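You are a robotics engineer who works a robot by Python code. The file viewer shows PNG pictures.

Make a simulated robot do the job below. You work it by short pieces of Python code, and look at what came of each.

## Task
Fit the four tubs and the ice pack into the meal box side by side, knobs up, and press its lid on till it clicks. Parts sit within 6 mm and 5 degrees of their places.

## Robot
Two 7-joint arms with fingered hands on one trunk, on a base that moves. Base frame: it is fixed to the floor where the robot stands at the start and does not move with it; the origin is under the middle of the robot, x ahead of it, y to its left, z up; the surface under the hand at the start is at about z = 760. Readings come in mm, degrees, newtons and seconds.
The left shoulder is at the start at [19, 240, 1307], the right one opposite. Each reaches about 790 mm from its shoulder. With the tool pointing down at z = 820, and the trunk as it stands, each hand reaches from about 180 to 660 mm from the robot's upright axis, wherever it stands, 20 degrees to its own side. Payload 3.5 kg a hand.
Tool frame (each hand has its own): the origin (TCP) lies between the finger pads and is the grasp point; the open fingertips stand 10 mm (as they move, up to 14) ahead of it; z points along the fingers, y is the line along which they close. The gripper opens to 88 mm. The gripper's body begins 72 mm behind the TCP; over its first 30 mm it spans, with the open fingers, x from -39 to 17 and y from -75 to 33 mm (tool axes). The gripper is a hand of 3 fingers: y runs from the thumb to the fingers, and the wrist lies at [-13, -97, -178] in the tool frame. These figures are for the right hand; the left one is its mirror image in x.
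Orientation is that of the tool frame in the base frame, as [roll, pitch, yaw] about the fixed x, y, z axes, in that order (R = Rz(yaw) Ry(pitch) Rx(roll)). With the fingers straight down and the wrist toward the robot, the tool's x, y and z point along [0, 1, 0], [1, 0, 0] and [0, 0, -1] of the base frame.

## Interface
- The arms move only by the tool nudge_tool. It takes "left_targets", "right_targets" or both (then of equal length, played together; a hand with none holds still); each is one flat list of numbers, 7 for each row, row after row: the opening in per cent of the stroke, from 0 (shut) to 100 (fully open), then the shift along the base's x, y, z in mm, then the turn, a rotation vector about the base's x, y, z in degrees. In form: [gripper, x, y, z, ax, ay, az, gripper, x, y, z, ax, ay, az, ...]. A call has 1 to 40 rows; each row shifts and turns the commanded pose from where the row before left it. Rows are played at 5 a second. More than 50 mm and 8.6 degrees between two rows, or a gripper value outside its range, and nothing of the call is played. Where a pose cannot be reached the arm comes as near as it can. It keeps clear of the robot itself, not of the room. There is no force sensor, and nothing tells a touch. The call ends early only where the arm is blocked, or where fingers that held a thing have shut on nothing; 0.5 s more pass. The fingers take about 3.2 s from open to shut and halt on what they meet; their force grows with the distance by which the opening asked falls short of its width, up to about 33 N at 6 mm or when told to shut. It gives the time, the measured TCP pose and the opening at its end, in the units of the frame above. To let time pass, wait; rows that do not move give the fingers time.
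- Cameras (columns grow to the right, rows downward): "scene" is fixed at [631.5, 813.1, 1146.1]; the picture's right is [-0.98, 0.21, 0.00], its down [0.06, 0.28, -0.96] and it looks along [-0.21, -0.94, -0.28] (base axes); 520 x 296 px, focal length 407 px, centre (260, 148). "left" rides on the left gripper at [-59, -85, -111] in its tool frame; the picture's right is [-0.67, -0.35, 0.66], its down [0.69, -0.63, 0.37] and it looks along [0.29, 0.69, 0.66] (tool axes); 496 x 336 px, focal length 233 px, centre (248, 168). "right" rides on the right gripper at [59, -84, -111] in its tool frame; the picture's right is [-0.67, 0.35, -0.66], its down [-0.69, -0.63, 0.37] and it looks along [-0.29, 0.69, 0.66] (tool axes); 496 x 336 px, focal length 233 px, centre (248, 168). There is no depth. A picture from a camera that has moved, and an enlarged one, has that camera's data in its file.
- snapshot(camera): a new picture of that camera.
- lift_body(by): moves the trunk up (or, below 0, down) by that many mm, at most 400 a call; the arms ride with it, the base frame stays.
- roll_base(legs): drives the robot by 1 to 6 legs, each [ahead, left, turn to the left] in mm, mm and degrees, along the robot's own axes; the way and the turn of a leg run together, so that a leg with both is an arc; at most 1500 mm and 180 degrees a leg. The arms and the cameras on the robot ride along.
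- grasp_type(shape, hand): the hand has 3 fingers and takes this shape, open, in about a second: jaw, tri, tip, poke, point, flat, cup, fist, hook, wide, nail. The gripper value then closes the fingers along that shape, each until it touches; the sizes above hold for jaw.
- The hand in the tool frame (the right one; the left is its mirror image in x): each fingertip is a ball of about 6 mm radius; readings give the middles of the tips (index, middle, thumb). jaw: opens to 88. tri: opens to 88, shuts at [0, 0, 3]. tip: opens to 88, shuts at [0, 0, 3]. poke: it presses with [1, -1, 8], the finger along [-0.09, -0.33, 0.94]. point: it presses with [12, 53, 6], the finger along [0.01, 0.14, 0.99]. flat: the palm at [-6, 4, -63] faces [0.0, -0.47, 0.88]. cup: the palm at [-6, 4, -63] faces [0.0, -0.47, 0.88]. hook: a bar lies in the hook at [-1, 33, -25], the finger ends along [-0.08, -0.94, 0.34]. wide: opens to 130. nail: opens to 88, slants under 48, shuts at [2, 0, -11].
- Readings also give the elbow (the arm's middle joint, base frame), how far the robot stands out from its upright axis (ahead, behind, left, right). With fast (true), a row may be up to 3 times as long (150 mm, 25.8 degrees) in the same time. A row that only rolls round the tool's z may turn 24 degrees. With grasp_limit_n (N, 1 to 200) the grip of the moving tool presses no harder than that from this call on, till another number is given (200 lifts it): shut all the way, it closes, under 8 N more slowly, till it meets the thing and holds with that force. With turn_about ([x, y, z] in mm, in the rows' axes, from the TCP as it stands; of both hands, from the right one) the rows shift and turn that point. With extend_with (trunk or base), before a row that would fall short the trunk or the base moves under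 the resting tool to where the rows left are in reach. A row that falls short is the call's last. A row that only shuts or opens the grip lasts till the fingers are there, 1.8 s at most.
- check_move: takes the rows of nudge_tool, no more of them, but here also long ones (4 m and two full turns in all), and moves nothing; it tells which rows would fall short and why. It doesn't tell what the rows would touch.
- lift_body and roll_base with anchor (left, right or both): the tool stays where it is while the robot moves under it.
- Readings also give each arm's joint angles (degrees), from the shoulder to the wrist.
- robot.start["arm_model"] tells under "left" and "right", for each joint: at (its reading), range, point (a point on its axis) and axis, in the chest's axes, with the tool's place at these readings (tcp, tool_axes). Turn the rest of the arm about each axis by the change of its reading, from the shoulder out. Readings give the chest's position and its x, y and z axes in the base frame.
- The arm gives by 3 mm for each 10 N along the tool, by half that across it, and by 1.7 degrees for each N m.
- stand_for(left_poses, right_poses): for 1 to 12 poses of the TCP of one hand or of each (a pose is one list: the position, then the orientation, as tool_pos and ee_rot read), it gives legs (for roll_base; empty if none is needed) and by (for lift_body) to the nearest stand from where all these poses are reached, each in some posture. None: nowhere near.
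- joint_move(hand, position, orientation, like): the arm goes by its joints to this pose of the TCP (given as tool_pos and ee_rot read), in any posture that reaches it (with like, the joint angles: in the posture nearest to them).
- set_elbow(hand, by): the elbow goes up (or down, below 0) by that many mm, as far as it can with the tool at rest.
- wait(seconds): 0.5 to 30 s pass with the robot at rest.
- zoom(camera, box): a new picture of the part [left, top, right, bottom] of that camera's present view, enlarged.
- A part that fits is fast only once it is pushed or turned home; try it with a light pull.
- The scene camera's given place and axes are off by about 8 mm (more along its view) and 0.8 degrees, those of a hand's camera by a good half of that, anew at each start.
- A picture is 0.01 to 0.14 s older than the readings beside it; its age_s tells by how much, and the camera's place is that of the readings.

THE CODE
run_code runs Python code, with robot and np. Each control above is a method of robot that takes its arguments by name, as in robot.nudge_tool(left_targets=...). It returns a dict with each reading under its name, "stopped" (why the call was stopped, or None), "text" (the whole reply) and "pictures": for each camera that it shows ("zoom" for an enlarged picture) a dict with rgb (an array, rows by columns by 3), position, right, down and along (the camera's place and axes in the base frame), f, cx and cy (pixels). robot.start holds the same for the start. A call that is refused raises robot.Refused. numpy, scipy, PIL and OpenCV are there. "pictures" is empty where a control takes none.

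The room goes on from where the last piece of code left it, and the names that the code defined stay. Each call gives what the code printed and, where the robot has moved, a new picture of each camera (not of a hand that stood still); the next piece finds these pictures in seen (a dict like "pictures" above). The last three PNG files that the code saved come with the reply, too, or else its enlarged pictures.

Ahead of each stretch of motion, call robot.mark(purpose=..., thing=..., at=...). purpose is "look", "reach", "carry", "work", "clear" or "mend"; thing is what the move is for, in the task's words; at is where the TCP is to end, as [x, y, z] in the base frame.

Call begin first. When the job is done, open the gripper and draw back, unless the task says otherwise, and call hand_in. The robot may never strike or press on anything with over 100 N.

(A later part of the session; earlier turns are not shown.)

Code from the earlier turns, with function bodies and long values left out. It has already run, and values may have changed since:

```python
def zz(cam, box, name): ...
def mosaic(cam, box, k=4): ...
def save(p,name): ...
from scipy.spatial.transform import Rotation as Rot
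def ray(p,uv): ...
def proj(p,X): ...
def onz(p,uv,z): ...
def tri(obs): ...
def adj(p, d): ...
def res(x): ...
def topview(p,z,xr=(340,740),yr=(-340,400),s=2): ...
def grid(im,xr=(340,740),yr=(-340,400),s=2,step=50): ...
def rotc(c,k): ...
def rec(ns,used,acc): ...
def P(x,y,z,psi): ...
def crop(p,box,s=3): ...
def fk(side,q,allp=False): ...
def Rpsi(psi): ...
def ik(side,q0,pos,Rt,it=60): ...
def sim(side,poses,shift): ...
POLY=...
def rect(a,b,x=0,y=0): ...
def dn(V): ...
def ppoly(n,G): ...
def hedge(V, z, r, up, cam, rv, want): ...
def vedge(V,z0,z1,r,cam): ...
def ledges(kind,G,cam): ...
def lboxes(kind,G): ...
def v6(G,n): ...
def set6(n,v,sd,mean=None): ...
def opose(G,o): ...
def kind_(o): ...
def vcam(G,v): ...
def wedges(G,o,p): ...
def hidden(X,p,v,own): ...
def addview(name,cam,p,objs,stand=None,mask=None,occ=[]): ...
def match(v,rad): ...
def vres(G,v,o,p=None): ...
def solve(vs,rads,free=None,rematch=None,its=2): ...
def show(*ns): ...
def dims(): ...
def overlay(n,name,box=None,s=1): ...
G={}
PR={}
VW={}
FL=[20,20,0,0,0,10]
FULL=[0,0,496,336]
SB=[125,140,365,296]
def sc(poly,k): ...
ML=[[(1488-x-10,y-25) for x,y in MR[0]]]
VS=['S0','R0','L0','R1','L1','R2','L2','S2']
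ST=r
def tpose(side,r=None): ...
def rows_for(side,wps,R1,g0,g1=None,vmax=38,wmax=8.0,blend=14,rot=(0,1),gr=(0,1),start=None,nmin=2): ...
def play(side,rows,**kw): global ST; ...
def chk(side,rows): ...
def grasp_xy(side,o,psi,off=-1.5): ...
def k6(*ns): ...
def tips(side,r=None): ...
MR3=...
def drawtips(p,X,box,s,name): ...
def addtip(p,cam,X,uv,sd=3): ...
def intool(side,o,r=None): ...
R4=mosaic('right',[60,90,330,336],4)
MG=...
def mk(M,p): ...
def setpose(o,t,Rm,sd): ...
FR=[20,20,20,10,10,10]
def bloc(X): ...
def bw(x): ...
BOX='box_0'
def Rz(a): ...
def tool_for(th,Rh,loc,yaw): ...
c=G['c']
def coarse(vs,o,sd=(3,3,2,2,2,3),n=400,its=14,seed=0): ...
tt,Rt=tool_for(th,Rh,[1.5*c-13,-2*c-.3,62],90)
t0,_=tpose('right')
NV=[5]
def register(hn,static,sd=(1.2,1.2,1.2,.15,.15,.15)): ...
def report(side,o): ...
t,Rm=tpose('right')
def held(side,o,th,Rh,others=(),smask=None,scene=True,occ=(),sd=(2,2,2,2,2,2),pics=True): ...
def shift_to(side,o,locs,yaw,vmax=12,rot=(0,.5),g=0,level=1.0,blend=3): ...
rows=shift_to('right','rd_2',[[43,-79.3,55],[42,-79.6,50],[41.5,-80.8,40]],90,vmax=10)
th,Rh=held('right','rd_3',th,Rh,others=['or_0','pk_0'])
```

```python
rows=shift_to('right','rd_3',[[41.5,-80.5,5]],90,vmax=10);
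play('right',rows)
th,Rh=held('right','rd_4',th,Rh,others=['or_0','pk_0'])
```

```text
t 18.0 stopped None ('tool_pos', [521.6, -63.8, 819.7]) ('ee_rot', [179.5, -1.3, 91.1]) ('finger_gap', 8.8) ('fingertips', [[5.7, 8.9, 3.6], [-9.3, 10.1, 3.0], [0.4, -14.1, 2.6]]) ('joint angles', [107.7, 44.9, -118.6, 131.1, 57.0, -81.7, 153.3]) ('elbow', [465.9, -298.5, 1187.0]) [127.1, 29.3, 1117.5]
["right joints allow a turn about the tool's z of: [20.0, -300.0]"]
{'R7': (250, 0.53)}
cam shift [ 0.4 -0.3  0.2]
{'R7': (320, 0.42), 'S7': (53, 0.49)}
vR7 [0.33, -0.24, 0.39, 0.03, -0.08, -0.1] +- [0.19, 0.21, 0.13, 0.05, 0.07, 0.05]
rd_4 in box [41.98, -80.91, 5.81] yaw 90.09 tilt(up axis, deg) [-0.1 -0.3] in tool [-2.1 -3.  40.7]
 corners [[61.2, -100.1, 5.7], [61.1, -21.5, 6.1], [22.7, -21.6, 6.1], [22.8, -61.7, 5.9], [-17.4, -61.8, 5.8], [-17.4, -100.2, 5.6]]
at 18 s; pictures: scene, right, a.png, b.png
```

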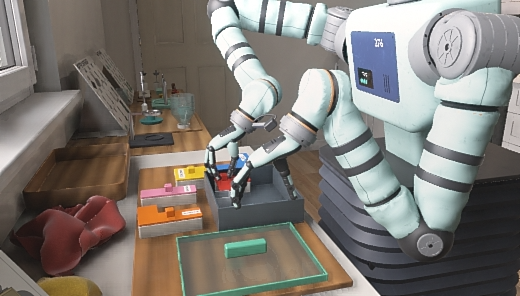

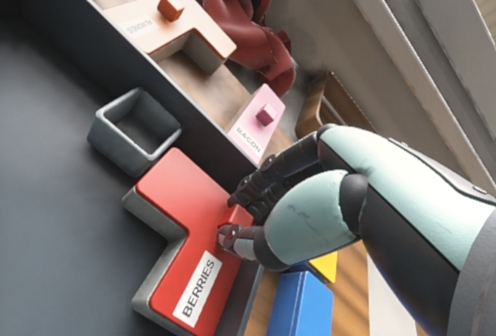

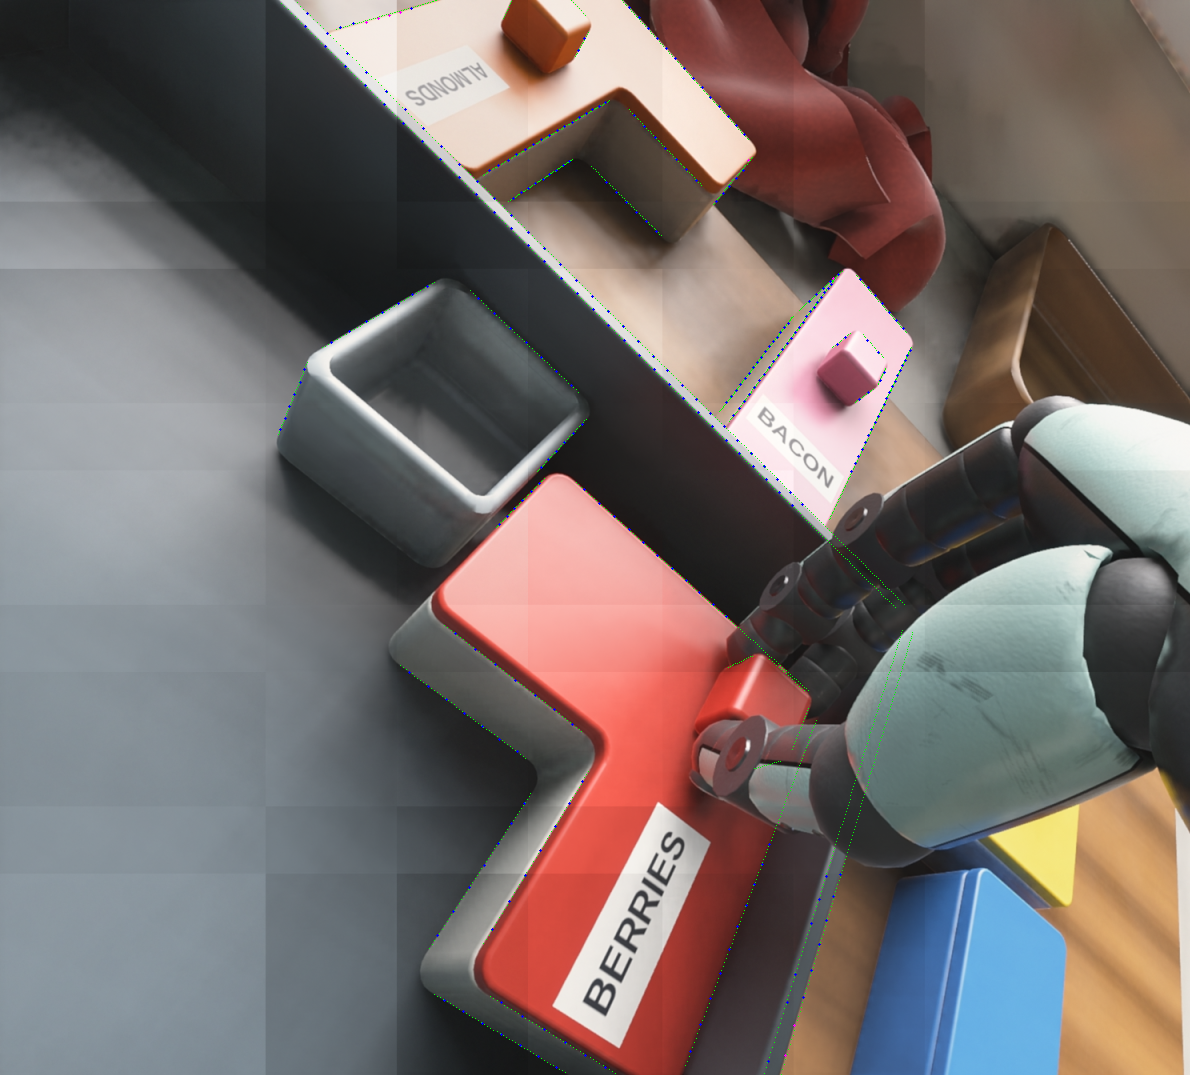

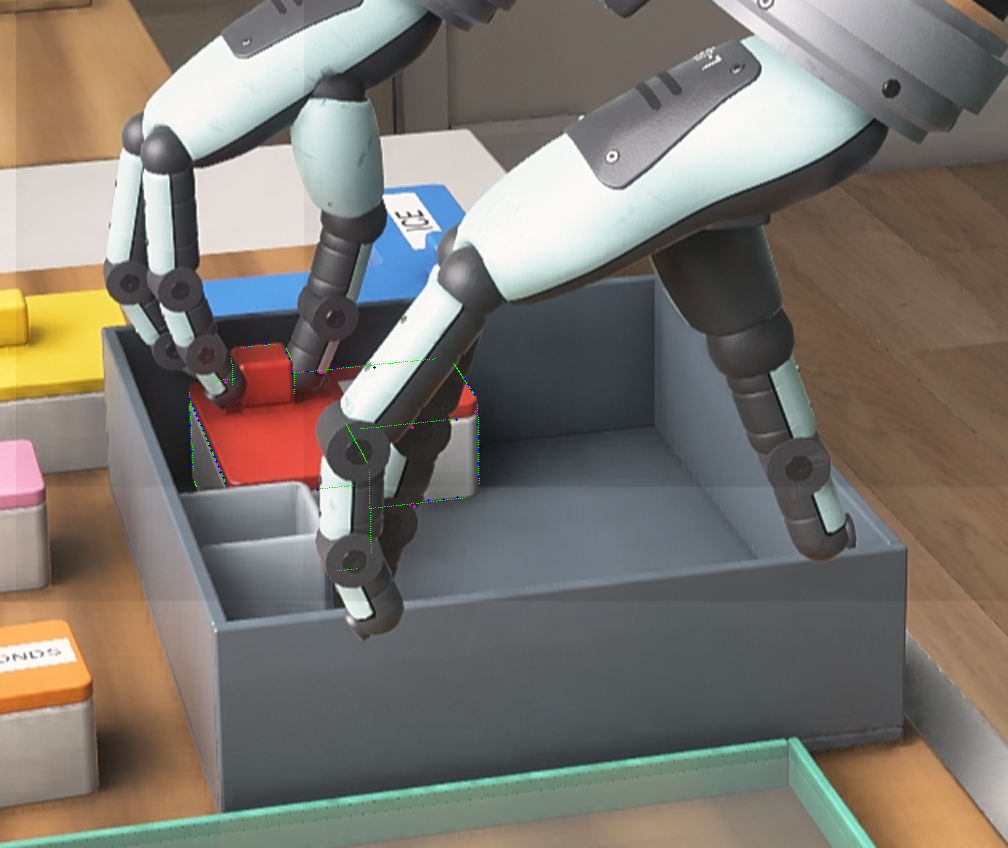

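```python
play('right',[[0,0,0,-1,0,0,0],[24,0,0,0,0,0,0],[24,0,0,0,0,0,0]])
print(bloc(tips('right')))
t0,R0=tpose('right');l0=bloc(t0);mid=bloc(tips('right'))[1]-l0
Rt=Rpsi(G[BOX+'.5']);mid=(Rt@np.array(ST['right_fingertips'][1]))@opose(G,BOX)[1]
l1=np.array([42-8-17,-78,5+29.5+9.5])-mid
print(l0,l1)
robot.mark(purpose='work',thing='berries tub',at=[float(v) for v in bw(l1+[26,0,0])])
rows=rows_for('right',[bw(l0+[-2,0,20]),bw([l1[0],l1[1],l0[2]+20]),bw(l1)],Rt,24,vmax=14,blend=4)
play('right',rows)
print(bloc(tips('right')))
PLN=[20,20,1,.3,.3,10]
def look(side,news,others=(),scene=True,occ=(),sd=(2,2,.5,.1,.1,2),M=None,smask=None,pics=True,sdp=PLN):
    i=NV[0];NV[0]+=1
    for o,old in news.items(): setpose(o,*(opose(G,old) if isinstance(old,str) else old),sdp)
    p=mosaic(side,[0,0,372,336] if side=='right' else [124,0,496,336],4);hn=side[0].upper()+str(i)
    M=M or MR3+MG
    if side=='left': M=[[(1488-x-12,y-25) for x,y in m] for m in M]
    addview(hn,side,p,[*news,BOX,*others],mask=mk(M,p),occ=occ);vs=[hn]
    register(hn,[BOX,*others],(.8,.8,.8,.15,.15,.15))
    if scene:
        addview('S%d'%i,'scene',mosaic('scene',[125,100,365,296],5),[*news,BOX],occ=[*others,*occ],mask=smask);vs.append('S%d'%i)
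    for o in news: coarse(vs,o,sd)
    solve(vs,[4,3,3],free=[*news,'v'+hn]);show('v'+hn)
    for o in news: report(side,o)
    if pics:
        overlay(hn,'a.png',s=.8)
        if scene: overlay(vs[1],'b.png',box=(30,150,960,720),s=1.4)
look('right',{'rd_5':'rd_4'},others=['or_0','pk_0'])
```

```text
t 19.9 stopped None ('tool_pos', [521.5, -64.2, 816.4]) ('ee_rot', [179.6, -1.3, 91.1]) ('finger_gap', 21.2) ('fingertips', [[5.0, 14.0, 2.3], [-9.0, 13.7, 2.0], [1.7, -11.0, 1.0]]) ('joint angles', [107.4, 44.6, -118.7, 131.0, 56.8, -81.8, 153.5]) ('elbow', [470.8, -294.2, 1184.3]) [127.3, 29.4, 1117.4]
["right joints allow a turn about the tool's z of: [20.0, -300.0]"]
[[ 58.6 -75.3  41.1]
 [ 58.1 -89.3  41.1]
 [ 33.6 -78.2  42.2]]
[ 44.5 -80.1  43.2] [  3.3 -69.   46. ]
t 21.9 stopped None ('tool_pos', [479.3, -54.8, 822.3]) ('ee_rot', [179.7, 0.0, 92.1]) ('finger_gap', 20.5) ('fingertips', [[4.8, 15.8, 3.9], [-8.9, 16.4, 3.4], [0.1, -17.0, 1.5]]) ('joint angles', [105.9, 41.3, -116.0, 137.2, 62.0, -93.4, 161.0]) ('elbow', [476.2, -278.9, 1173.4]) [127.2, 29.6, 1118.1]
["right joints allow a turn about the tool's z of: [10.0, -260.0]"]
[[ 18.5 -64.4  45.3]
 [ 19.1 -78.1  45.8]
 [-14.3 -69.2  47.5]]
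{'R8': (266, 0.46)}
cam shift [1.1 0.6 1.4]
{'R8': (319, 0.39), 'S8': (450, 0.42)}
vR8 [1.01, -1.71, 0.24, 0.1, -0.18, -0.12] +- [0.21, 0.25, 0.17, 0.05, 0.07, 0.05]
rd_5 in box [40.89, -79.05, 5.83] yaw 84.31 tilt(up axis, deg) [ 0.  -0.1] in tool [-9.8 38.  43.5]
 corners [[58.1, -100.0, 5.8], [65.9, -21.9, 5.9], [27.7, -18.1, 5.9], [23.7, -58.0, 5.9], [-16.3, -54.1, 5.9], [-20.1, -92.3, 5.8]]
at 22 s; pictures: scene, right, a.png, b.png
```

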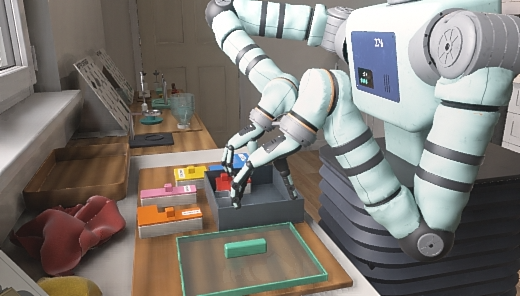

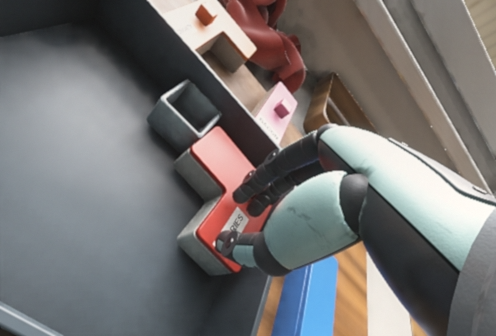

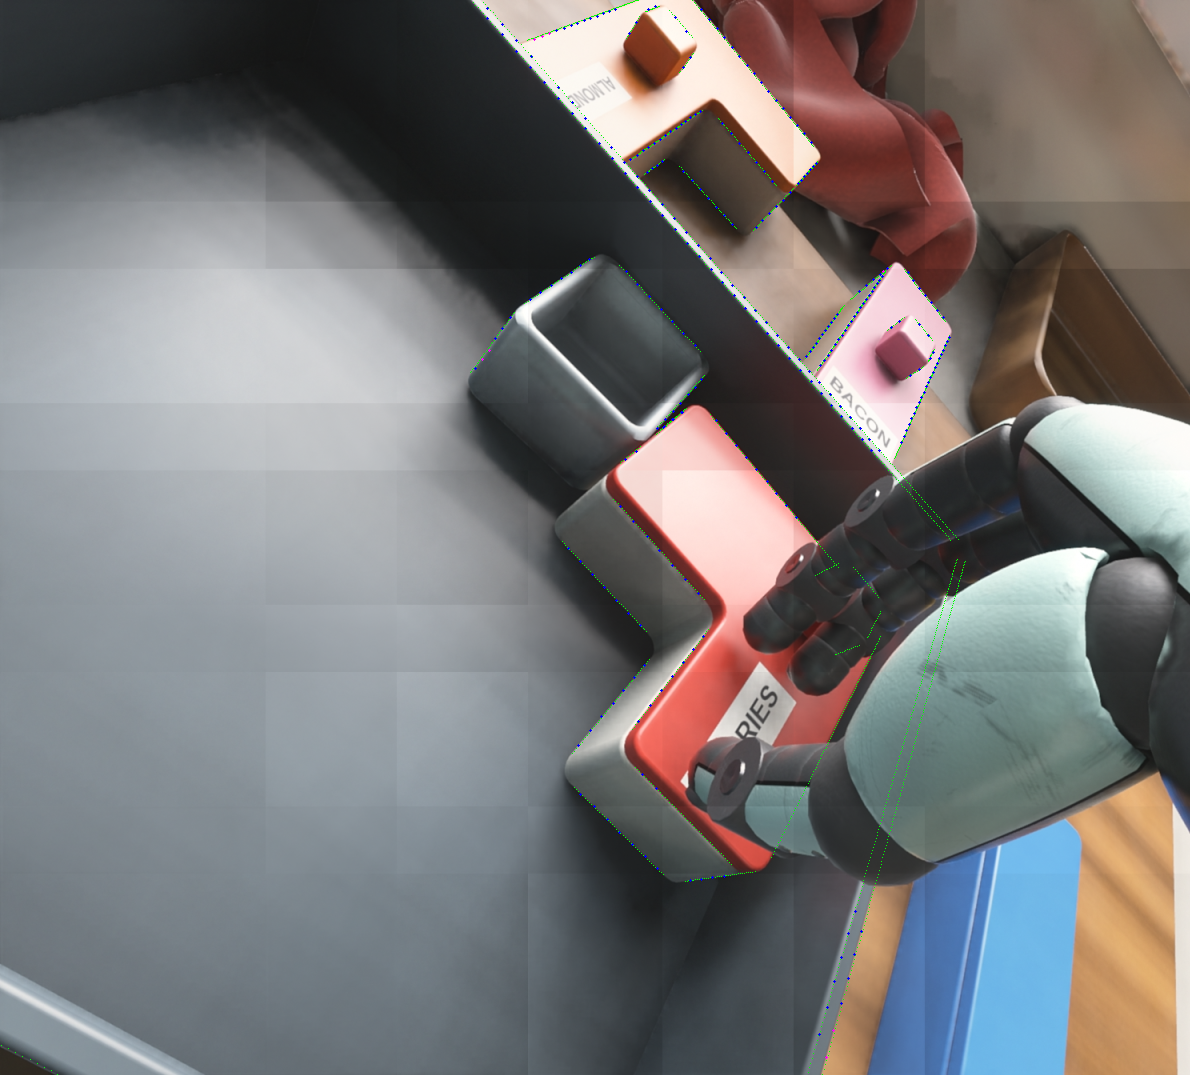

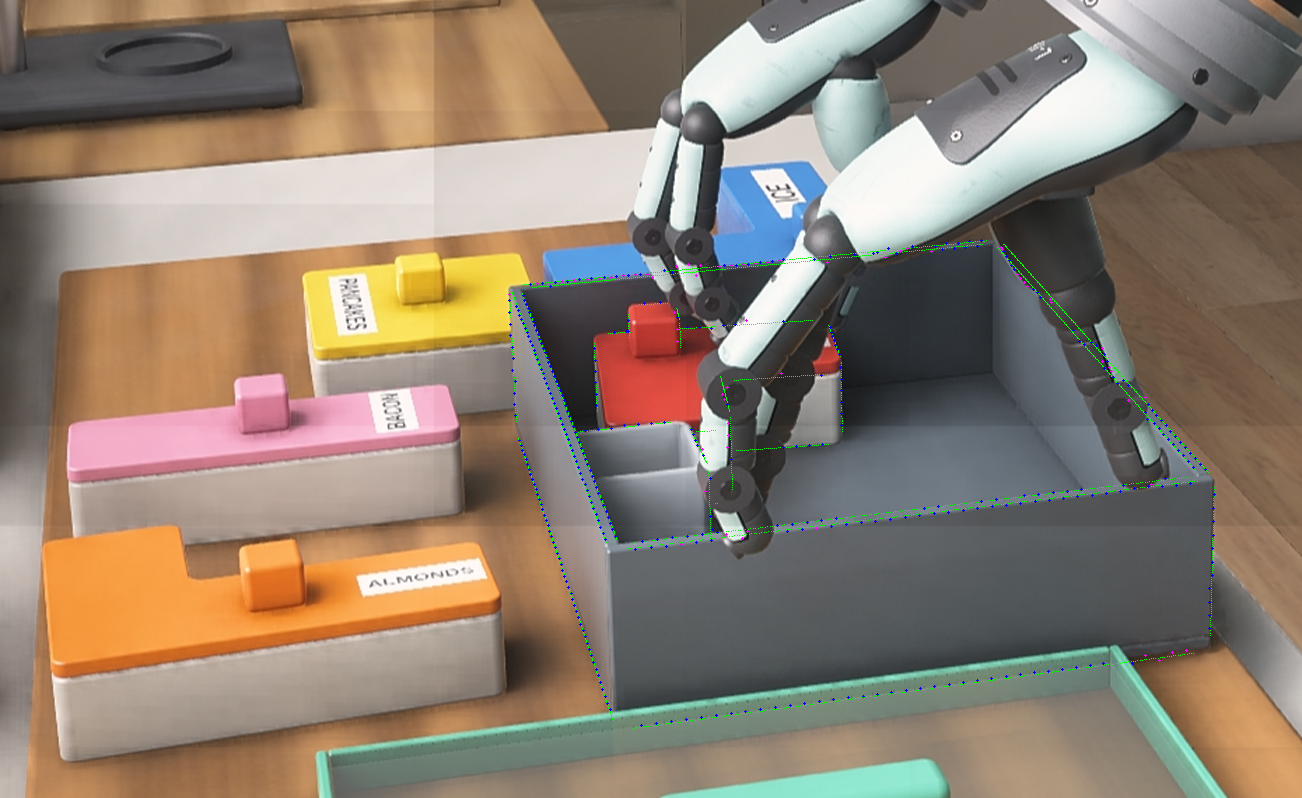

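```python
t0,R0=tpose('right');l0=bloc(t0)
rows=rows_for('right',[bw(l0+[21,-1.5,-.5])],None,24,vmax=4.5)
play('right',rows);print(bloc(tips('right')))
SM=[[(700,200),(600,290),(520,410),(525,550),(600,550),(650,350),(735,310),(820,505),(875,500),(830,300),(950,200)]]
setpose('lid_2',*opose(G,'lid_1'),FL);G['lid_2.0']-=4
look('right',{'rd_6':(bw([61,-80.5,5.8]),Rz(91))},others=['or_0','pk_0'],smask=SM,occ=['lid_2'])
```

```text
t 23.6 stopped None ('tool_pos', [499.2, -55.2, 822.3]) ('ee_rot', [179.4, 0.0, 92.1]) ('finger_gap', 21.0) ('fingertips', [[4.8, 15.8, 3.9], [-8.9, 16.4, 3.4], [0.1, -17.0, 1.5]]) ('joint angles', [105.7, 42.9, -115.5, 134.0, 60.8, -89.4, 156.0]) ('elbow', [472.7, -286.0, 1175.7]) [126.0, 29.7, 1117.4]
["right joints allow a turn about the tool's z of: [20.0, -260.0]"]
[[ 38.4 -65.5  45.4]
 [ 39.  -79.2  45.9]
 [  5.6 -70.3  47.5]]
{'R9': (271, 0.49)}
cam shift [ 0.6  0.3 -0.4]
{'R9': (318, 0.44), 'S9': (293, 0.29)}
vR9 [-0.21, -0.49, 0.86, 0.05, -0.06, -0.08] +- [0.2, 0.22, 0.18, 0.05, 0.06, 0.05]
rd_6 in box [60.49, -79.75, 5.68] yaw 89.04 tilt(up axis, deg) [ 0.3 -0.1] in tool [-9.4 37.5 43.9]
 corners [[79.4, -99.3, 5.6], [80.7, -20.7, 5.6], [42.3, -20.1, 5.8], [41.6, -60.2, 5.8], [1.4, -59.6, 6.0], [0.8, -97.9, 5.9]]
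at 24 s; pictures: scene, right, a.png, b.png
```

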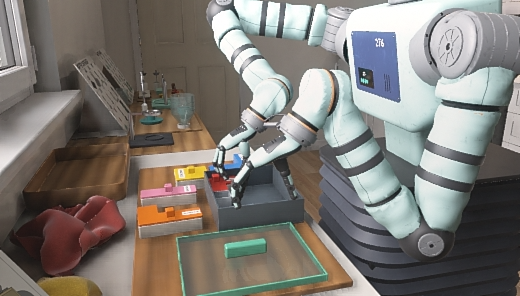

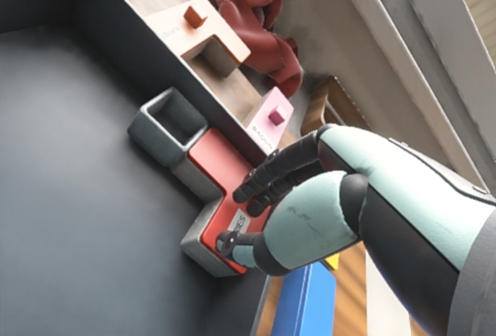

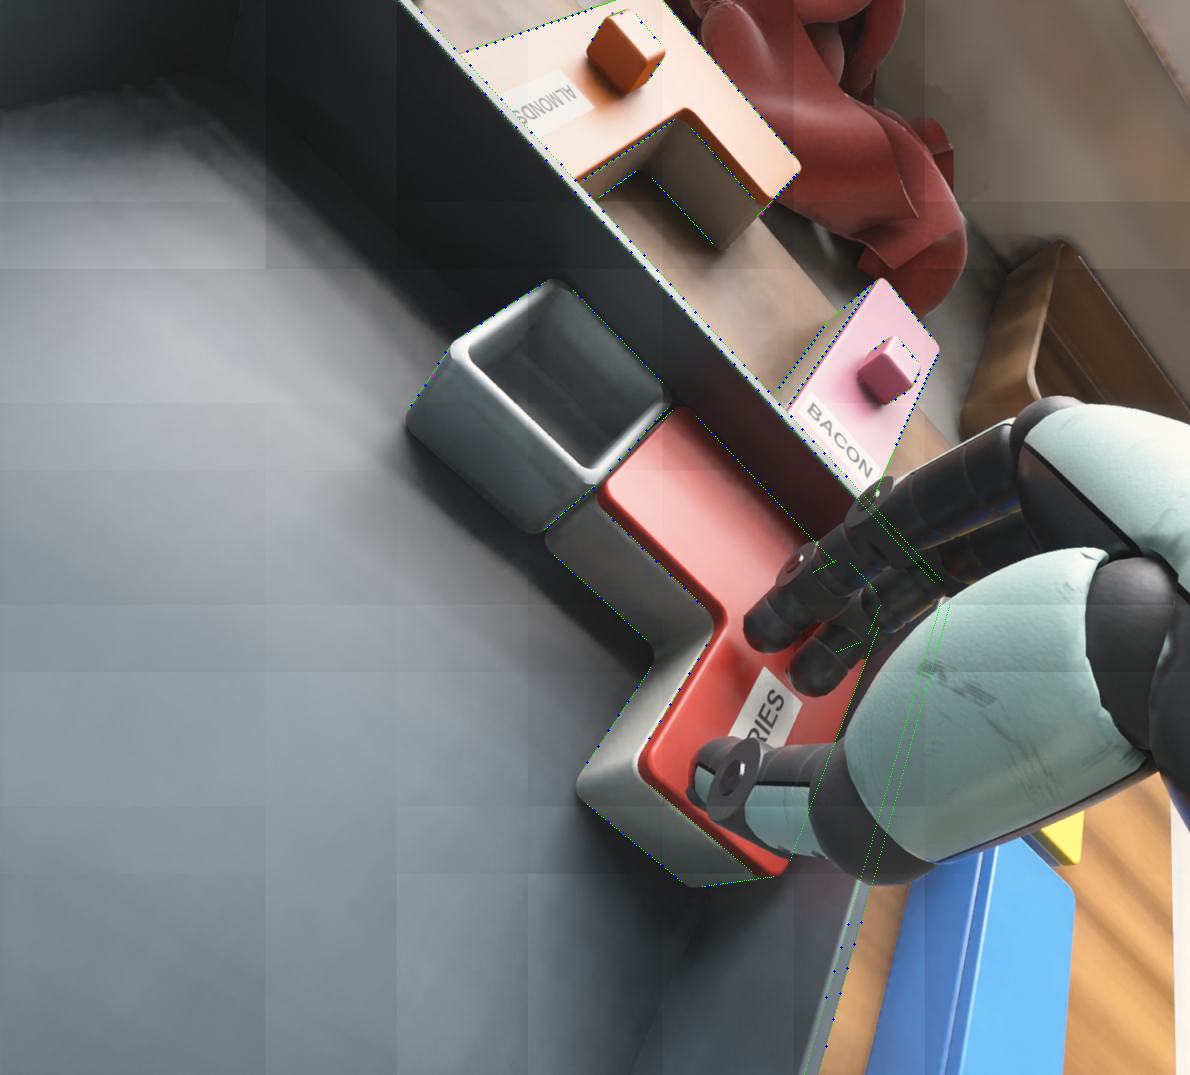

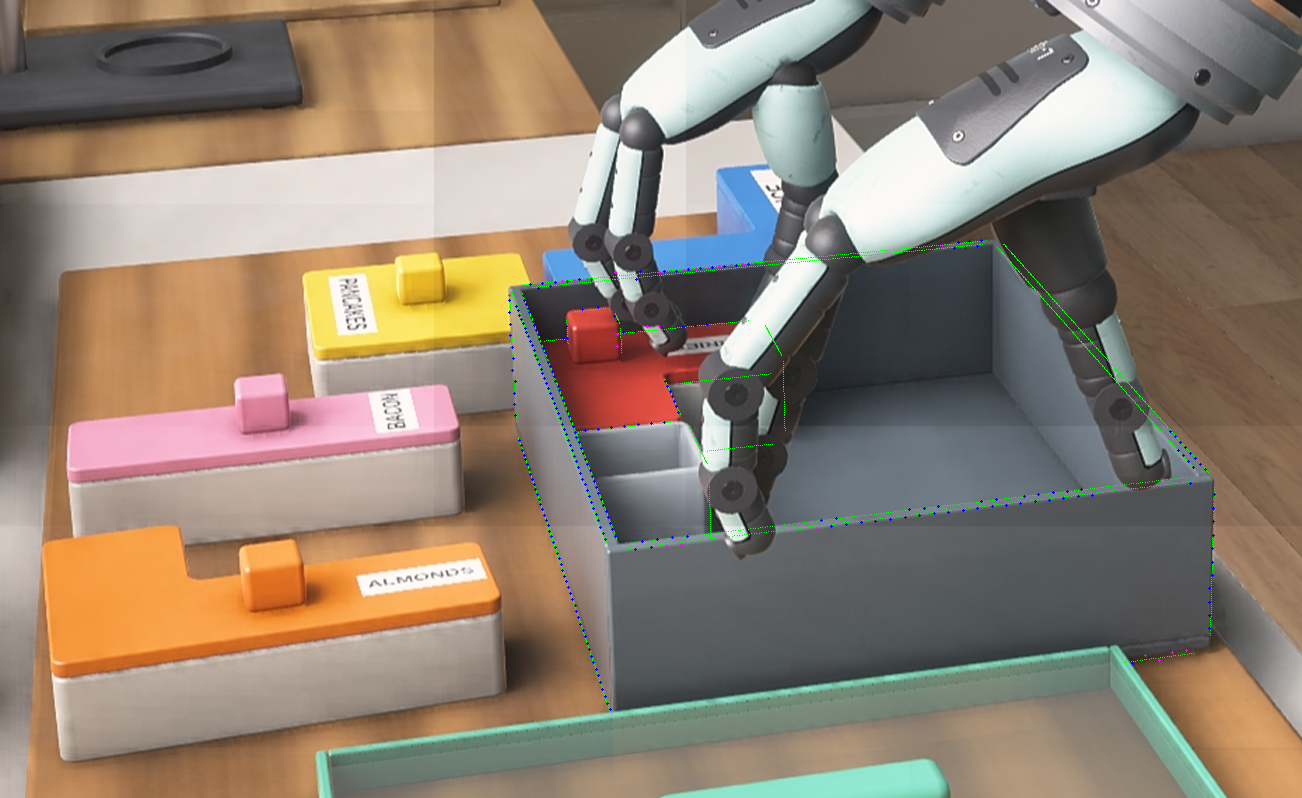

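```python
t0,R0=tpose('right');l0=bloc(t0)
robot.mark(purpose='clear',thing='berries tub',at=[float(v) for v in bw(l0+[-8,0,115])])
rows=rows_for('right',[bw(l0+[-4,0,4]),bw(l0+[-6,0,25])],None,24,vmax=14,blend=4)
play('right',rows)
ST=robot.lift_body(by=90);print(ST['text'])
psi=G['bl_0.5'];xy=grasp_xy('right','bl_0',psi,-1.8)
rows=rows_for('right',[[xy[0]+5,xy[1]+12,872],[*xy,838]],Rpsi(psi),24,36,vmax=30)
t=chk('right',rows)
psi=G['or_0.5']-90;xy=grasp_xy('left','or_0',psi,-1.8)
rowsL=rows_for('left',[[xy[0]-12,xy[1]+6,872],[*xy,838]],Rpsi(psi),100,36,gr=(0,.8),rot=(0,.92))
t=chk('left',rowsL)
```

```text
t 24.7 stopped None ('tool_pos', [493.4, -57.0, 844.0]) ('ee_rot', [179.8, -0.1, 92.2]) ('finger_gap', 21.9) ('fingertips', [[4.8, 15.8, 3.9], [-9.4, 17.4, 2.8], [0.1, -17.0, 1.5]]) ('joint angles', [109.0, 45.1, -114.1, 137.1, 64.5, -89.5, 155.3]) ('elbow', [466.4, -289.7, 1193.2]) [128.6, 30.4, 1117.9]
["right joints allow a turn about the tool's z of: [10.0, -250.0]"]
clock: 26.4
left_tool_pos: [478.2, 179.1, 951.0]
left_ee_rot: [-179.2, -0.3, 90.1]
left_finger_gap: 87.8
left_shape: jaw
left_fingertips: [[-5.2, 48.8, 2.3], [8.7, 50.2, 3.3], [0.4, -50.0, 1.1]]
left_joint angles: [16.9, 12.8, -20.7, 137.6, 57.8, -145.3, 86.1]
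left_elbow: [234.0, 323.5, 926.2]
right_tool_pos: [494.9, -56.1, 933.9]
right_ee_rot: [-179.9, 0.2, 92.1]
right_finger_gap: 21.9
right_shape: jaw
right_fingertips: [[4.8, 15.8, 3.9], [-9.4, 17.4, 2.8], [0.1, -17.0, 1.5]]
right_joint angles: [81.4, 48.3, -92.0, 130.6, 66.5, -99.4, 137.5]
right_elbow: [424.1, -341.4, 1200.1]
trunk travel left (down, up): [-286.0, 169.0]
robot x, y, heading: [99.5, 32.0, 0.1]
stands out: [444.0, 243.0, 357.0, 442.0]
chest position: [96.6, 29.4, 1211.0]
chest axes: [[0.9969, 0.0, -0.0787], [0.0, 1.0, 0.0002], [0.0787, -0.0002, 0.9969]]
every row is in reach
right fingertips at the last pose, as now bent (base frame): [[457.0, -164.0, 834.0], [459.0, -178.0, 835.0], [425.0, -170.0, 836.0]]
every row is in reach
left fingertips at the last pose, as now bent (base frame): [[640.0, 29.0, 839.0], [654.0, 30.0, 838.0], [636.0, 128.0, 840.0]]
at 26 s; pictures: scene, right, left
```

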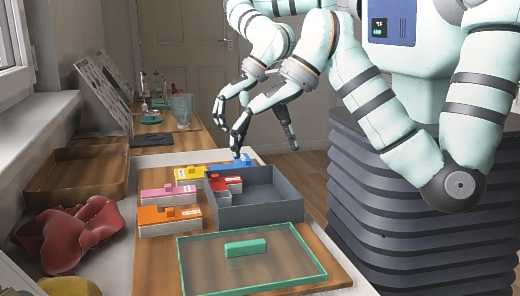

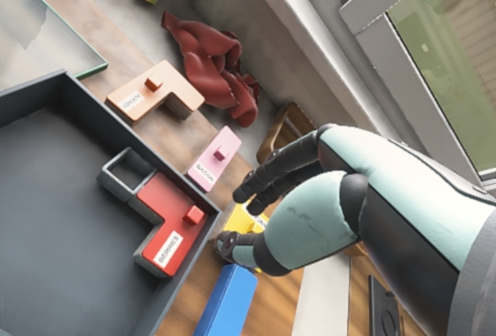

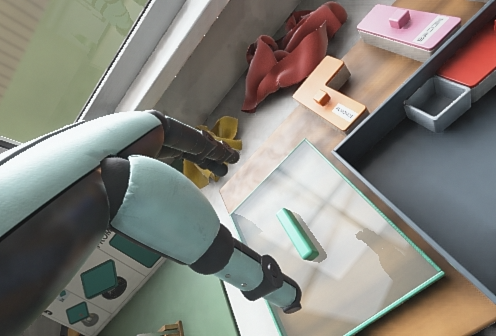

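```python
setpose('rd_7',*opose(G,'rd_6'),PLN);G['rd_7.3']=G['rd_7.4']=0;PR['rd_7.3']=PR['rd_7.4']=(0,0)
CUR=['or_0','pk_0','ye_0','rd_7','bl_0','box_0','lid_2']
addview('R10','right',mosaic('right',FULL,3),CUR,mask=MR3+MG);addview('L10','left',mosaic('left',FULL,3),CUR,mask=ML);addview('S10','scene',mosaic('scene',SB,5),CUR);NV[0]=11
coarse(['S10'],'lid_2',(3,3,0,0,0,1))
for n in('R10','L10'): register(n,['or_0','pk_0','box_0'])
VS+=['R5','R6','R7','R8','R9','R10','L10','S10','S5','S6']
def vprior():
    for n in VS:
        if n[0]!='S': set6('v'+n,v6(G,'v'+n),[.6,.6,.6,.1,.1,.1],np.zeros(6))
vprior();solve(VS,[4,3]);dims();show(*CUR,'camright','camleft');report('right','rd_7');c=G['c']
psi=G['bl_0.5'];xy=grasp_xy('right','bl_0',psi,-1.8)
rows=rows_for('right',[[xy[0]+5,xy[1]+12,872],[*xy,838]],Rpsi(psi),24,36,vmax=30)
robot.mark(purpose='reach',thing='ice pack',at=[float(xy[0]),float(xy[1]),814])
play('right',rows);print(xy)
psi=G['or_0.5']-90;xy=grasp_xy('left','or_0',psi,-1.8)
rowsL=rows_for('left',[[xy[0]-12,xy[1]+6,872],[*xy,838]],Rpsi(psi),100,36,gr=(0,.8),rot=(0,.92))
robot.mark(purpose='reach',thing='almonds tub',at=[float(xy[0]),float(xy[1]),814])
play('left',rowsL);print(xy)
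ST11=ST
ML3=[[(1488-x-12,y-25) for x,y in m] for m in MR3]
L11=mosaic('left',FULL,3);addview('L11','left',L11,CUR,mask=ML3);NV[0]=12
register('L11',CUR);VS.append('L11');vprior();solve(VS,[3,3],rematch=['L11']);show('or_0','camleft','vL11')
overlay('L11','a.png');drawtips(adj(L11,v6(G,'camleft')),tips('left'),(620,460,900,800),3,'b.png');
```

```text
{'R10': (436, 0.4)}
cam shift [-0.3  0.3  0.2]
{'L10': (396, 0.31)}
cam shift [-1.4  1.4  1.5]
{'S0': (1036, 0.33), 'R0': (810, 0.32), 'L0': (771, 0.31), 'R1': (603, 0.3), 'L1': (551, 0.47), 'R2': (504, 0.24), 'L2': (292, 0.26), 'S2': (669, 0.31), 'R3': (94, 0.28), 'R5': (359, 0.38), 'R6': (383, 0.34), 'R7': (320, 0.29), 'R8': (316, 0.36), 'R9': (312, 0.37), 'R10': (581, 0.4), 'L10': (476, 0.29), 'S10': (974, 0.33), 'S5': (105, 0.25), 'S6': (98, 0.29)}
{'zb': 772.79, 'c': 40.19, 'g': 1.85, 'kw': 15.96, 'h': 29.53, 'rt': 1.21, 'rb': 0.09, 'lt': 4.75, 'rv': 3.63, 'kh': 13.9, 'kr': 2.23, 'bx': 169.45, 'by': 209.41, 'bt': 3.36, 'bh': 53.45, 'cw': 38.61, 'cx': 60.75, 'ch': 35.35, 'lx': 178.28, 'ly': 217.35, 'lh': 10.79, 'hx': 15.63, 'hy': 69.43, 'hh': 33.15, 'hr': 3.21}
or_0 [642.28, 79.78, 0.0, 0.0, 0.0, 5.32] +- [0.38, 0.39, 0.0, 0.0, 0.0, 0.09]
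pk_0 [643.95, -45.29, 0.0, 0.0, 0.0, 2.05] +- [0.34, 0.37, 0.0, 0.0, 0.0, 0.1]
ye_0 [588.72, -148.72, 0.0, 0.0, 0.0, 1.64] +- [0.33, 0.37, 0.0, 0.0, 0.0, 0.17]
rd_7 [538.57, -63.88, 6.06, 0.0, 0.0, 91.93] +- [0.32, 0.38, 0.2, 0.0, 0.0, 0.21]
bl_0 [442.45, -172.59, 0.0, 0.0, 0.0, 2.09] +- [0.33, 0.39, 0.0, 0.0, 0.0, 0.11]
box_0 [474.11, 14.0, 0.0, 0.0, 0.0, 1.95] +- [0.31, 0.36, 0.0, 0.0, 0.0, 0.08]
lid_2 [521.82, 218.21, -0.0, -0.0, 0.0, 92.13] +- [0.46, 0.51, 0.0, 0.0, 0.0, 0.17]
camright [0.49, -2.03, 3.59, 0.46, 0.16, 0.18] +- [0.34, 0.37, 0.44, 0.07, 0.05, 0.06]
camleft [3.34, 3.36, 7.18, -0.23, -0.31, -0.57] +- [0.52, 0.43, 0.57, 0.08, 0.08, 0.07]
rd_7 in box [61.77, -80.03, 6.06] yaw 89.98 tilt(up axis, deg) [0. 0.] in tool [ -8.8  43.6 155. ]
 corners [[80.9, -99.2, 6.1], [81.0, -20.7, 6.1], [42.6, -20.7, 6.1], [42.6, -60.8, 6.1], [2.4, -60.8, 6.1], [2.4, -99.2, 6.1]]
t 28.3 stopped None ('tool_pos', [440.4, -170.8, 837.2]) ('ee_rot', [179.8, -0.3, 91.7]) ('finger_gap', 32.2) ('fingertips', [[4.6, 22.7, 2.9], [-9.5, 21.9, 3.3], [0.7, -22.6, 2.5]]) ('joint angles', [61.9, 65.5, -102.5, 135.4, 31.7, -84.6, 132.9]) ('elbow', [341.1, -436.6, 1159.8]) [95.7, 27.5, 1209.2]
["right joints allow a turn about the tool's z of: [40.0, -320.0]"]
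[ 442.4 -170.8]
t 31.9 stopped None ('tool_pos', [640.0, 79.4, 841.6]) ('ee_rot', [179.7, 0.1, 5.1]) ('finger_gap', 31.7) ('fingertips', [[-5.5, 21.8, 3.0], [9.1, 20.9, 3.0], [-0.5, -21.8, 2.1]]) ('joint angles', [49.4, 15.4, -26.3, 60.6, 91.0, -89.0, -33.7]) ('elbow', [381.1, 299.0, 1020.0]) [96.8, 29.3, 1209.8]
["left joints allow a turn about the tool's z of: [30.0, -120.0]"]
[640.5  79.6]
{'L11': (510, 0.45)}
cam shift [-0.6 -0.1 -0.4]
{'S0': (1036, 0.33), 'R0': (810, 0.31), 'L0': (771, 0.31), 'R1': (603, 0.31), 'L1': (551, 0.48), 'R2': (504, 0.25), 'L2': (292, 0.3), 'S2': (669, 0.3), 'R3': (94, 0.29), 'R5': (359, 0.38), 'R6': (383, 0.35), 'R7': (320, 0.32), 'R8': (316, 0.36), 'R9': (312, 0.38), 'R10': (581, 0.39), 'L10': (476, 0.28), 'S10': (974, 0.33), 'S5': (105, 0.26), 'S6': (98, 0.29), 'L11': (509, 0.35)}
or_0 [642.39, 79.67, 0.0, 0.0, 0.0, 5.3] +- [0.35, 0.36, 0.0, 0.0, 0.0, 0.09]
camleft [3.39, 3.29, 7.34, -0.2, -0.27, -0.57] +- [0.43, 0.38, 0.5, 0.07, 0.07, 0.07]
vL11 [0.52, -0.26, 0.01, 0.09, 0.13, 0.02] +- [0.38, 0.39, 0.39, 0.06, 0.07, 0.06]
at 32 s; pictures: scene, right, left, a.png, b.png
```

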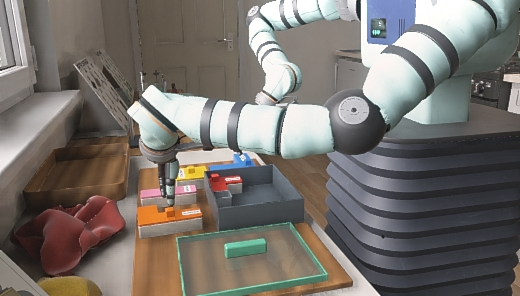

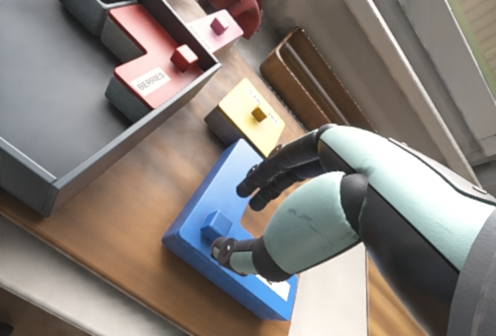

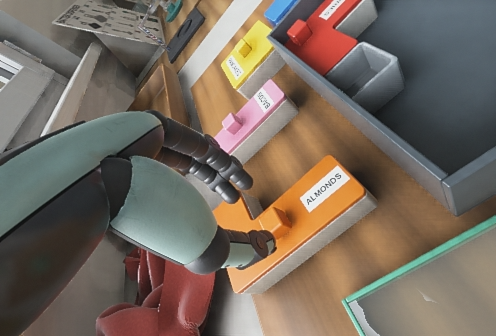

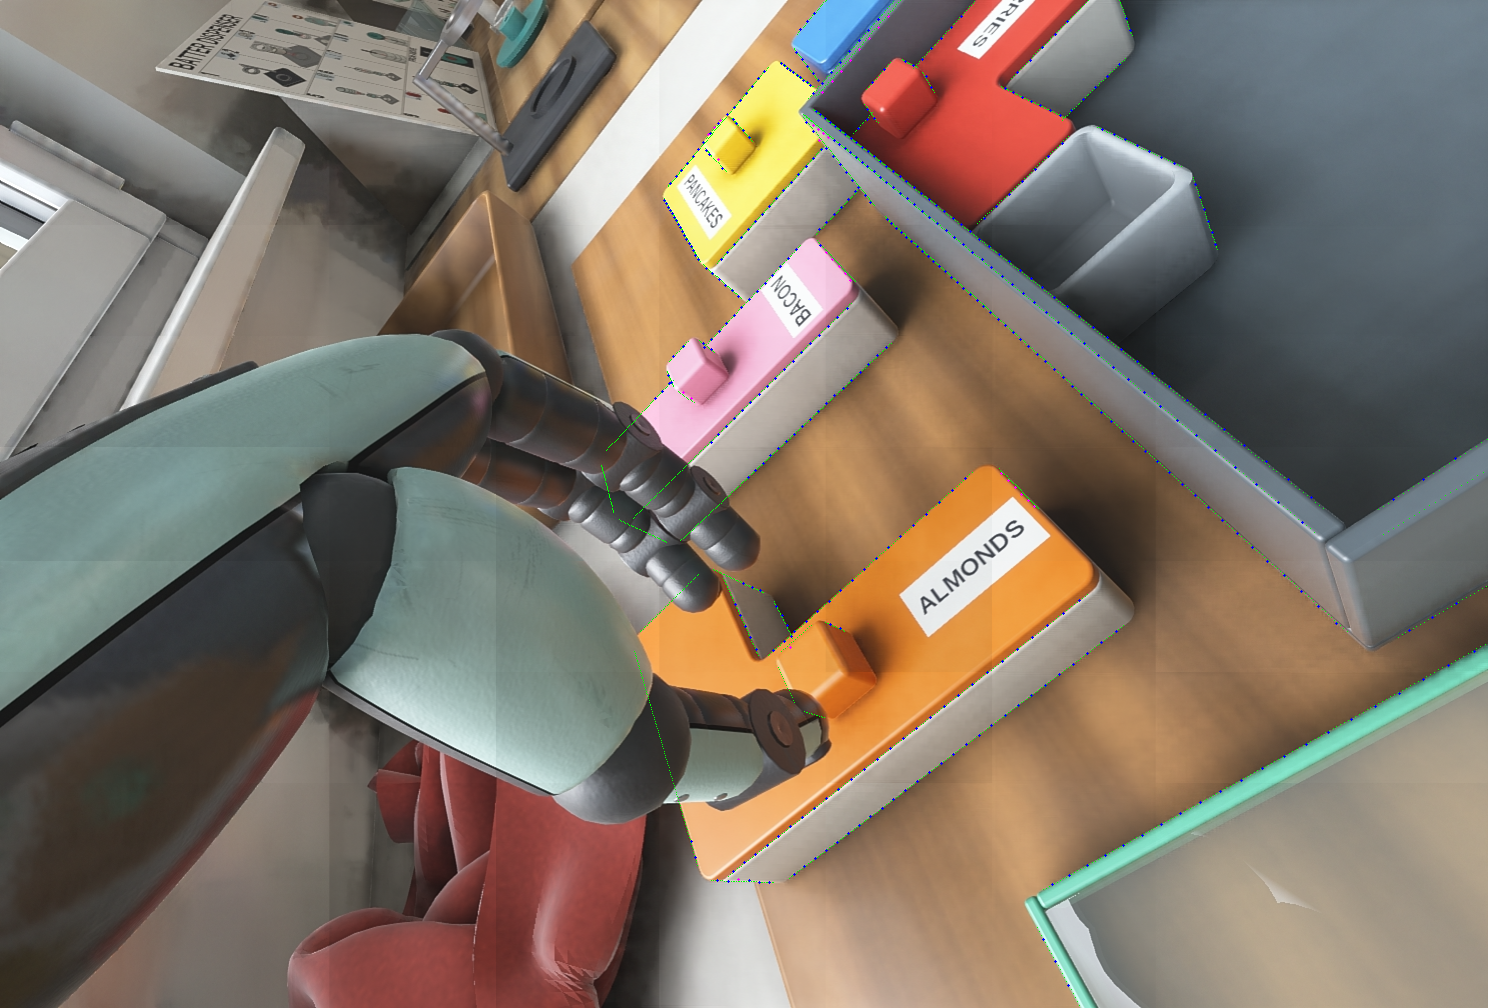

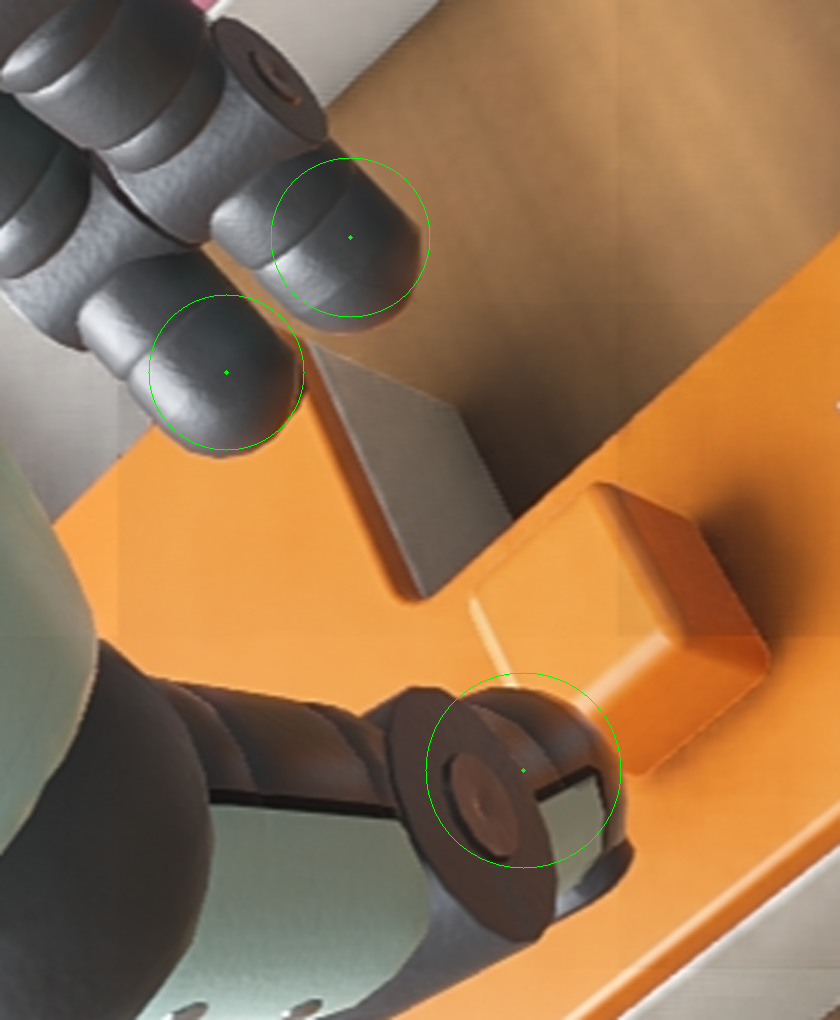

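```python
def descend(side,o,psi,hn,dz=11.6,g0=36,off=-1.8,offy=1.0):
    xy=grasp_xy(side,o,psi,off)+Rpsi(psi)[:2,1]*offy;zg=G['zb']+G['h']+dz
    v=VW[hn];p0=adj(v['p'],v6(G,'cam'+side));p1=vcam(G,v);t0,R0=tpose(side)
    ax=lambda p:np.stack([p['right'],p['down'],p['along']],1)
    dR=ax(p1)@ax(p0).T;t1=p1['position']+dR@(t0-p0['position']);print('seen tcp',t1,'aim',xy,zg)
    rows=rows_for(side,[[*xy,zg+10],[*xy,zg]],Rpsi(psi),g0,30,vmax=10,blend=3,rot=(0,.6),start=(t1,dR@R0))
    play(side,rows);print(intool(side,o)[0],(tips(side)-opose(G,o)[0])@opose(G,o)[1])
    return np.r_[xy,zg]
aim=descend('left','or_0',G['or_0.5']-90,'L11')
e=aim-tpose('left')[0];print(e)
if abs(e).max()<2.2:
    play('left',[[0,0,0,0,0,0,0]],grasp_limit_n=12)
    th,Rh=intool('left','or_0')
    th,Rh=held('left','or_1',th,Rh,others=['pk_0','ye_0','rd_7'],pics=False);show('or_1');overlay('L%d'%(NV[0]-1),'a.png',s=.8)
```

```text
seen tcp [639.1  79.3 841.2] aim [640.7  78.5] 813.9209216603755
t 33.3 stopped None ('tool_pos', [641.6, 79.2, 812.4]) ('ee_rot', [-179.9, 0.0, 5.5]) ('finger_gap', 26.0) ('fingertips', [[-4.8, 19.7, 2.8], [9.2, 19.2, 2.3], [-0.1, -20.1, 2.5]]) ('joint angles', [49.2, 13.5, -26.3, 55.1, 88.6, -85.0, -39.1]) ('elbow', [379.2, 288.8, 1015.2]) [96.8, 29.3, 1209.8]
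["left joints allow a turn about the tool's z of: [20.0, -110.0]"]
[ 0.8 -0.3 39.6] [[ -5.6 -20.1  36.8]
 [  8.4 -19.6  37.3]
 [ -1.   19.7  37.2]]
[-0.9 -0.7  1.5]
t 34.6 stopped None ('tool_pos', [641.6, 79.2, 812.5]) ('ee_rot', [-179.9, 0.0, 5.5]) ('finger_gap', 12.1) ('fingertips', [[-4.5, 12.2, 3.3], [9.2, 12.3, 2.8], [-0.3, -12.4, 1.8]]) ('joint angles', [49.2, 13.5, -26.3, 55.2, 88.6, -84.9, -39.1]) ('elbow', [379.2, 288.8, 1015.2]) [96.8, 29.3, 1209.8]
["left joints allow a turn about the tool's z of: [20.0, -110.0]"]
{'L12': (324, 0.45)}
cam shift [-0.2 -0.4  0. ]
{'L12': (413, 0.5), 'S12': (122, 0.31)}
vL12 [0.1, -0.53, 0.16, 0.11, 0.08, 0.03] +- [0.22, 0.15, 0.12, 0.04, 0.06, 0.05]
or_1 in box [170.42, 59.12, 0.06] yaw 3.45 tilt(up axis, deg) [ 0.2 -0.2] in tool [ 0.9  0.5 39.7]
 corners [[112.3, 36.4, 0.2], [192.5, 41.3, -0.1], [195.0, 1.1, -0.2], [233.2, 3.5, -0.3], [228.5, 81.8, -0.0], [110.0, 74.7, 0.3]]
or_1 [642.55, 78.82, 0.06, 0.2, 0.15, 5.41] +- [0.12, 0.17, 0.18, 0.24, 0.22, 0.16]
at 35 s; pictures: scene, left, a.png
```

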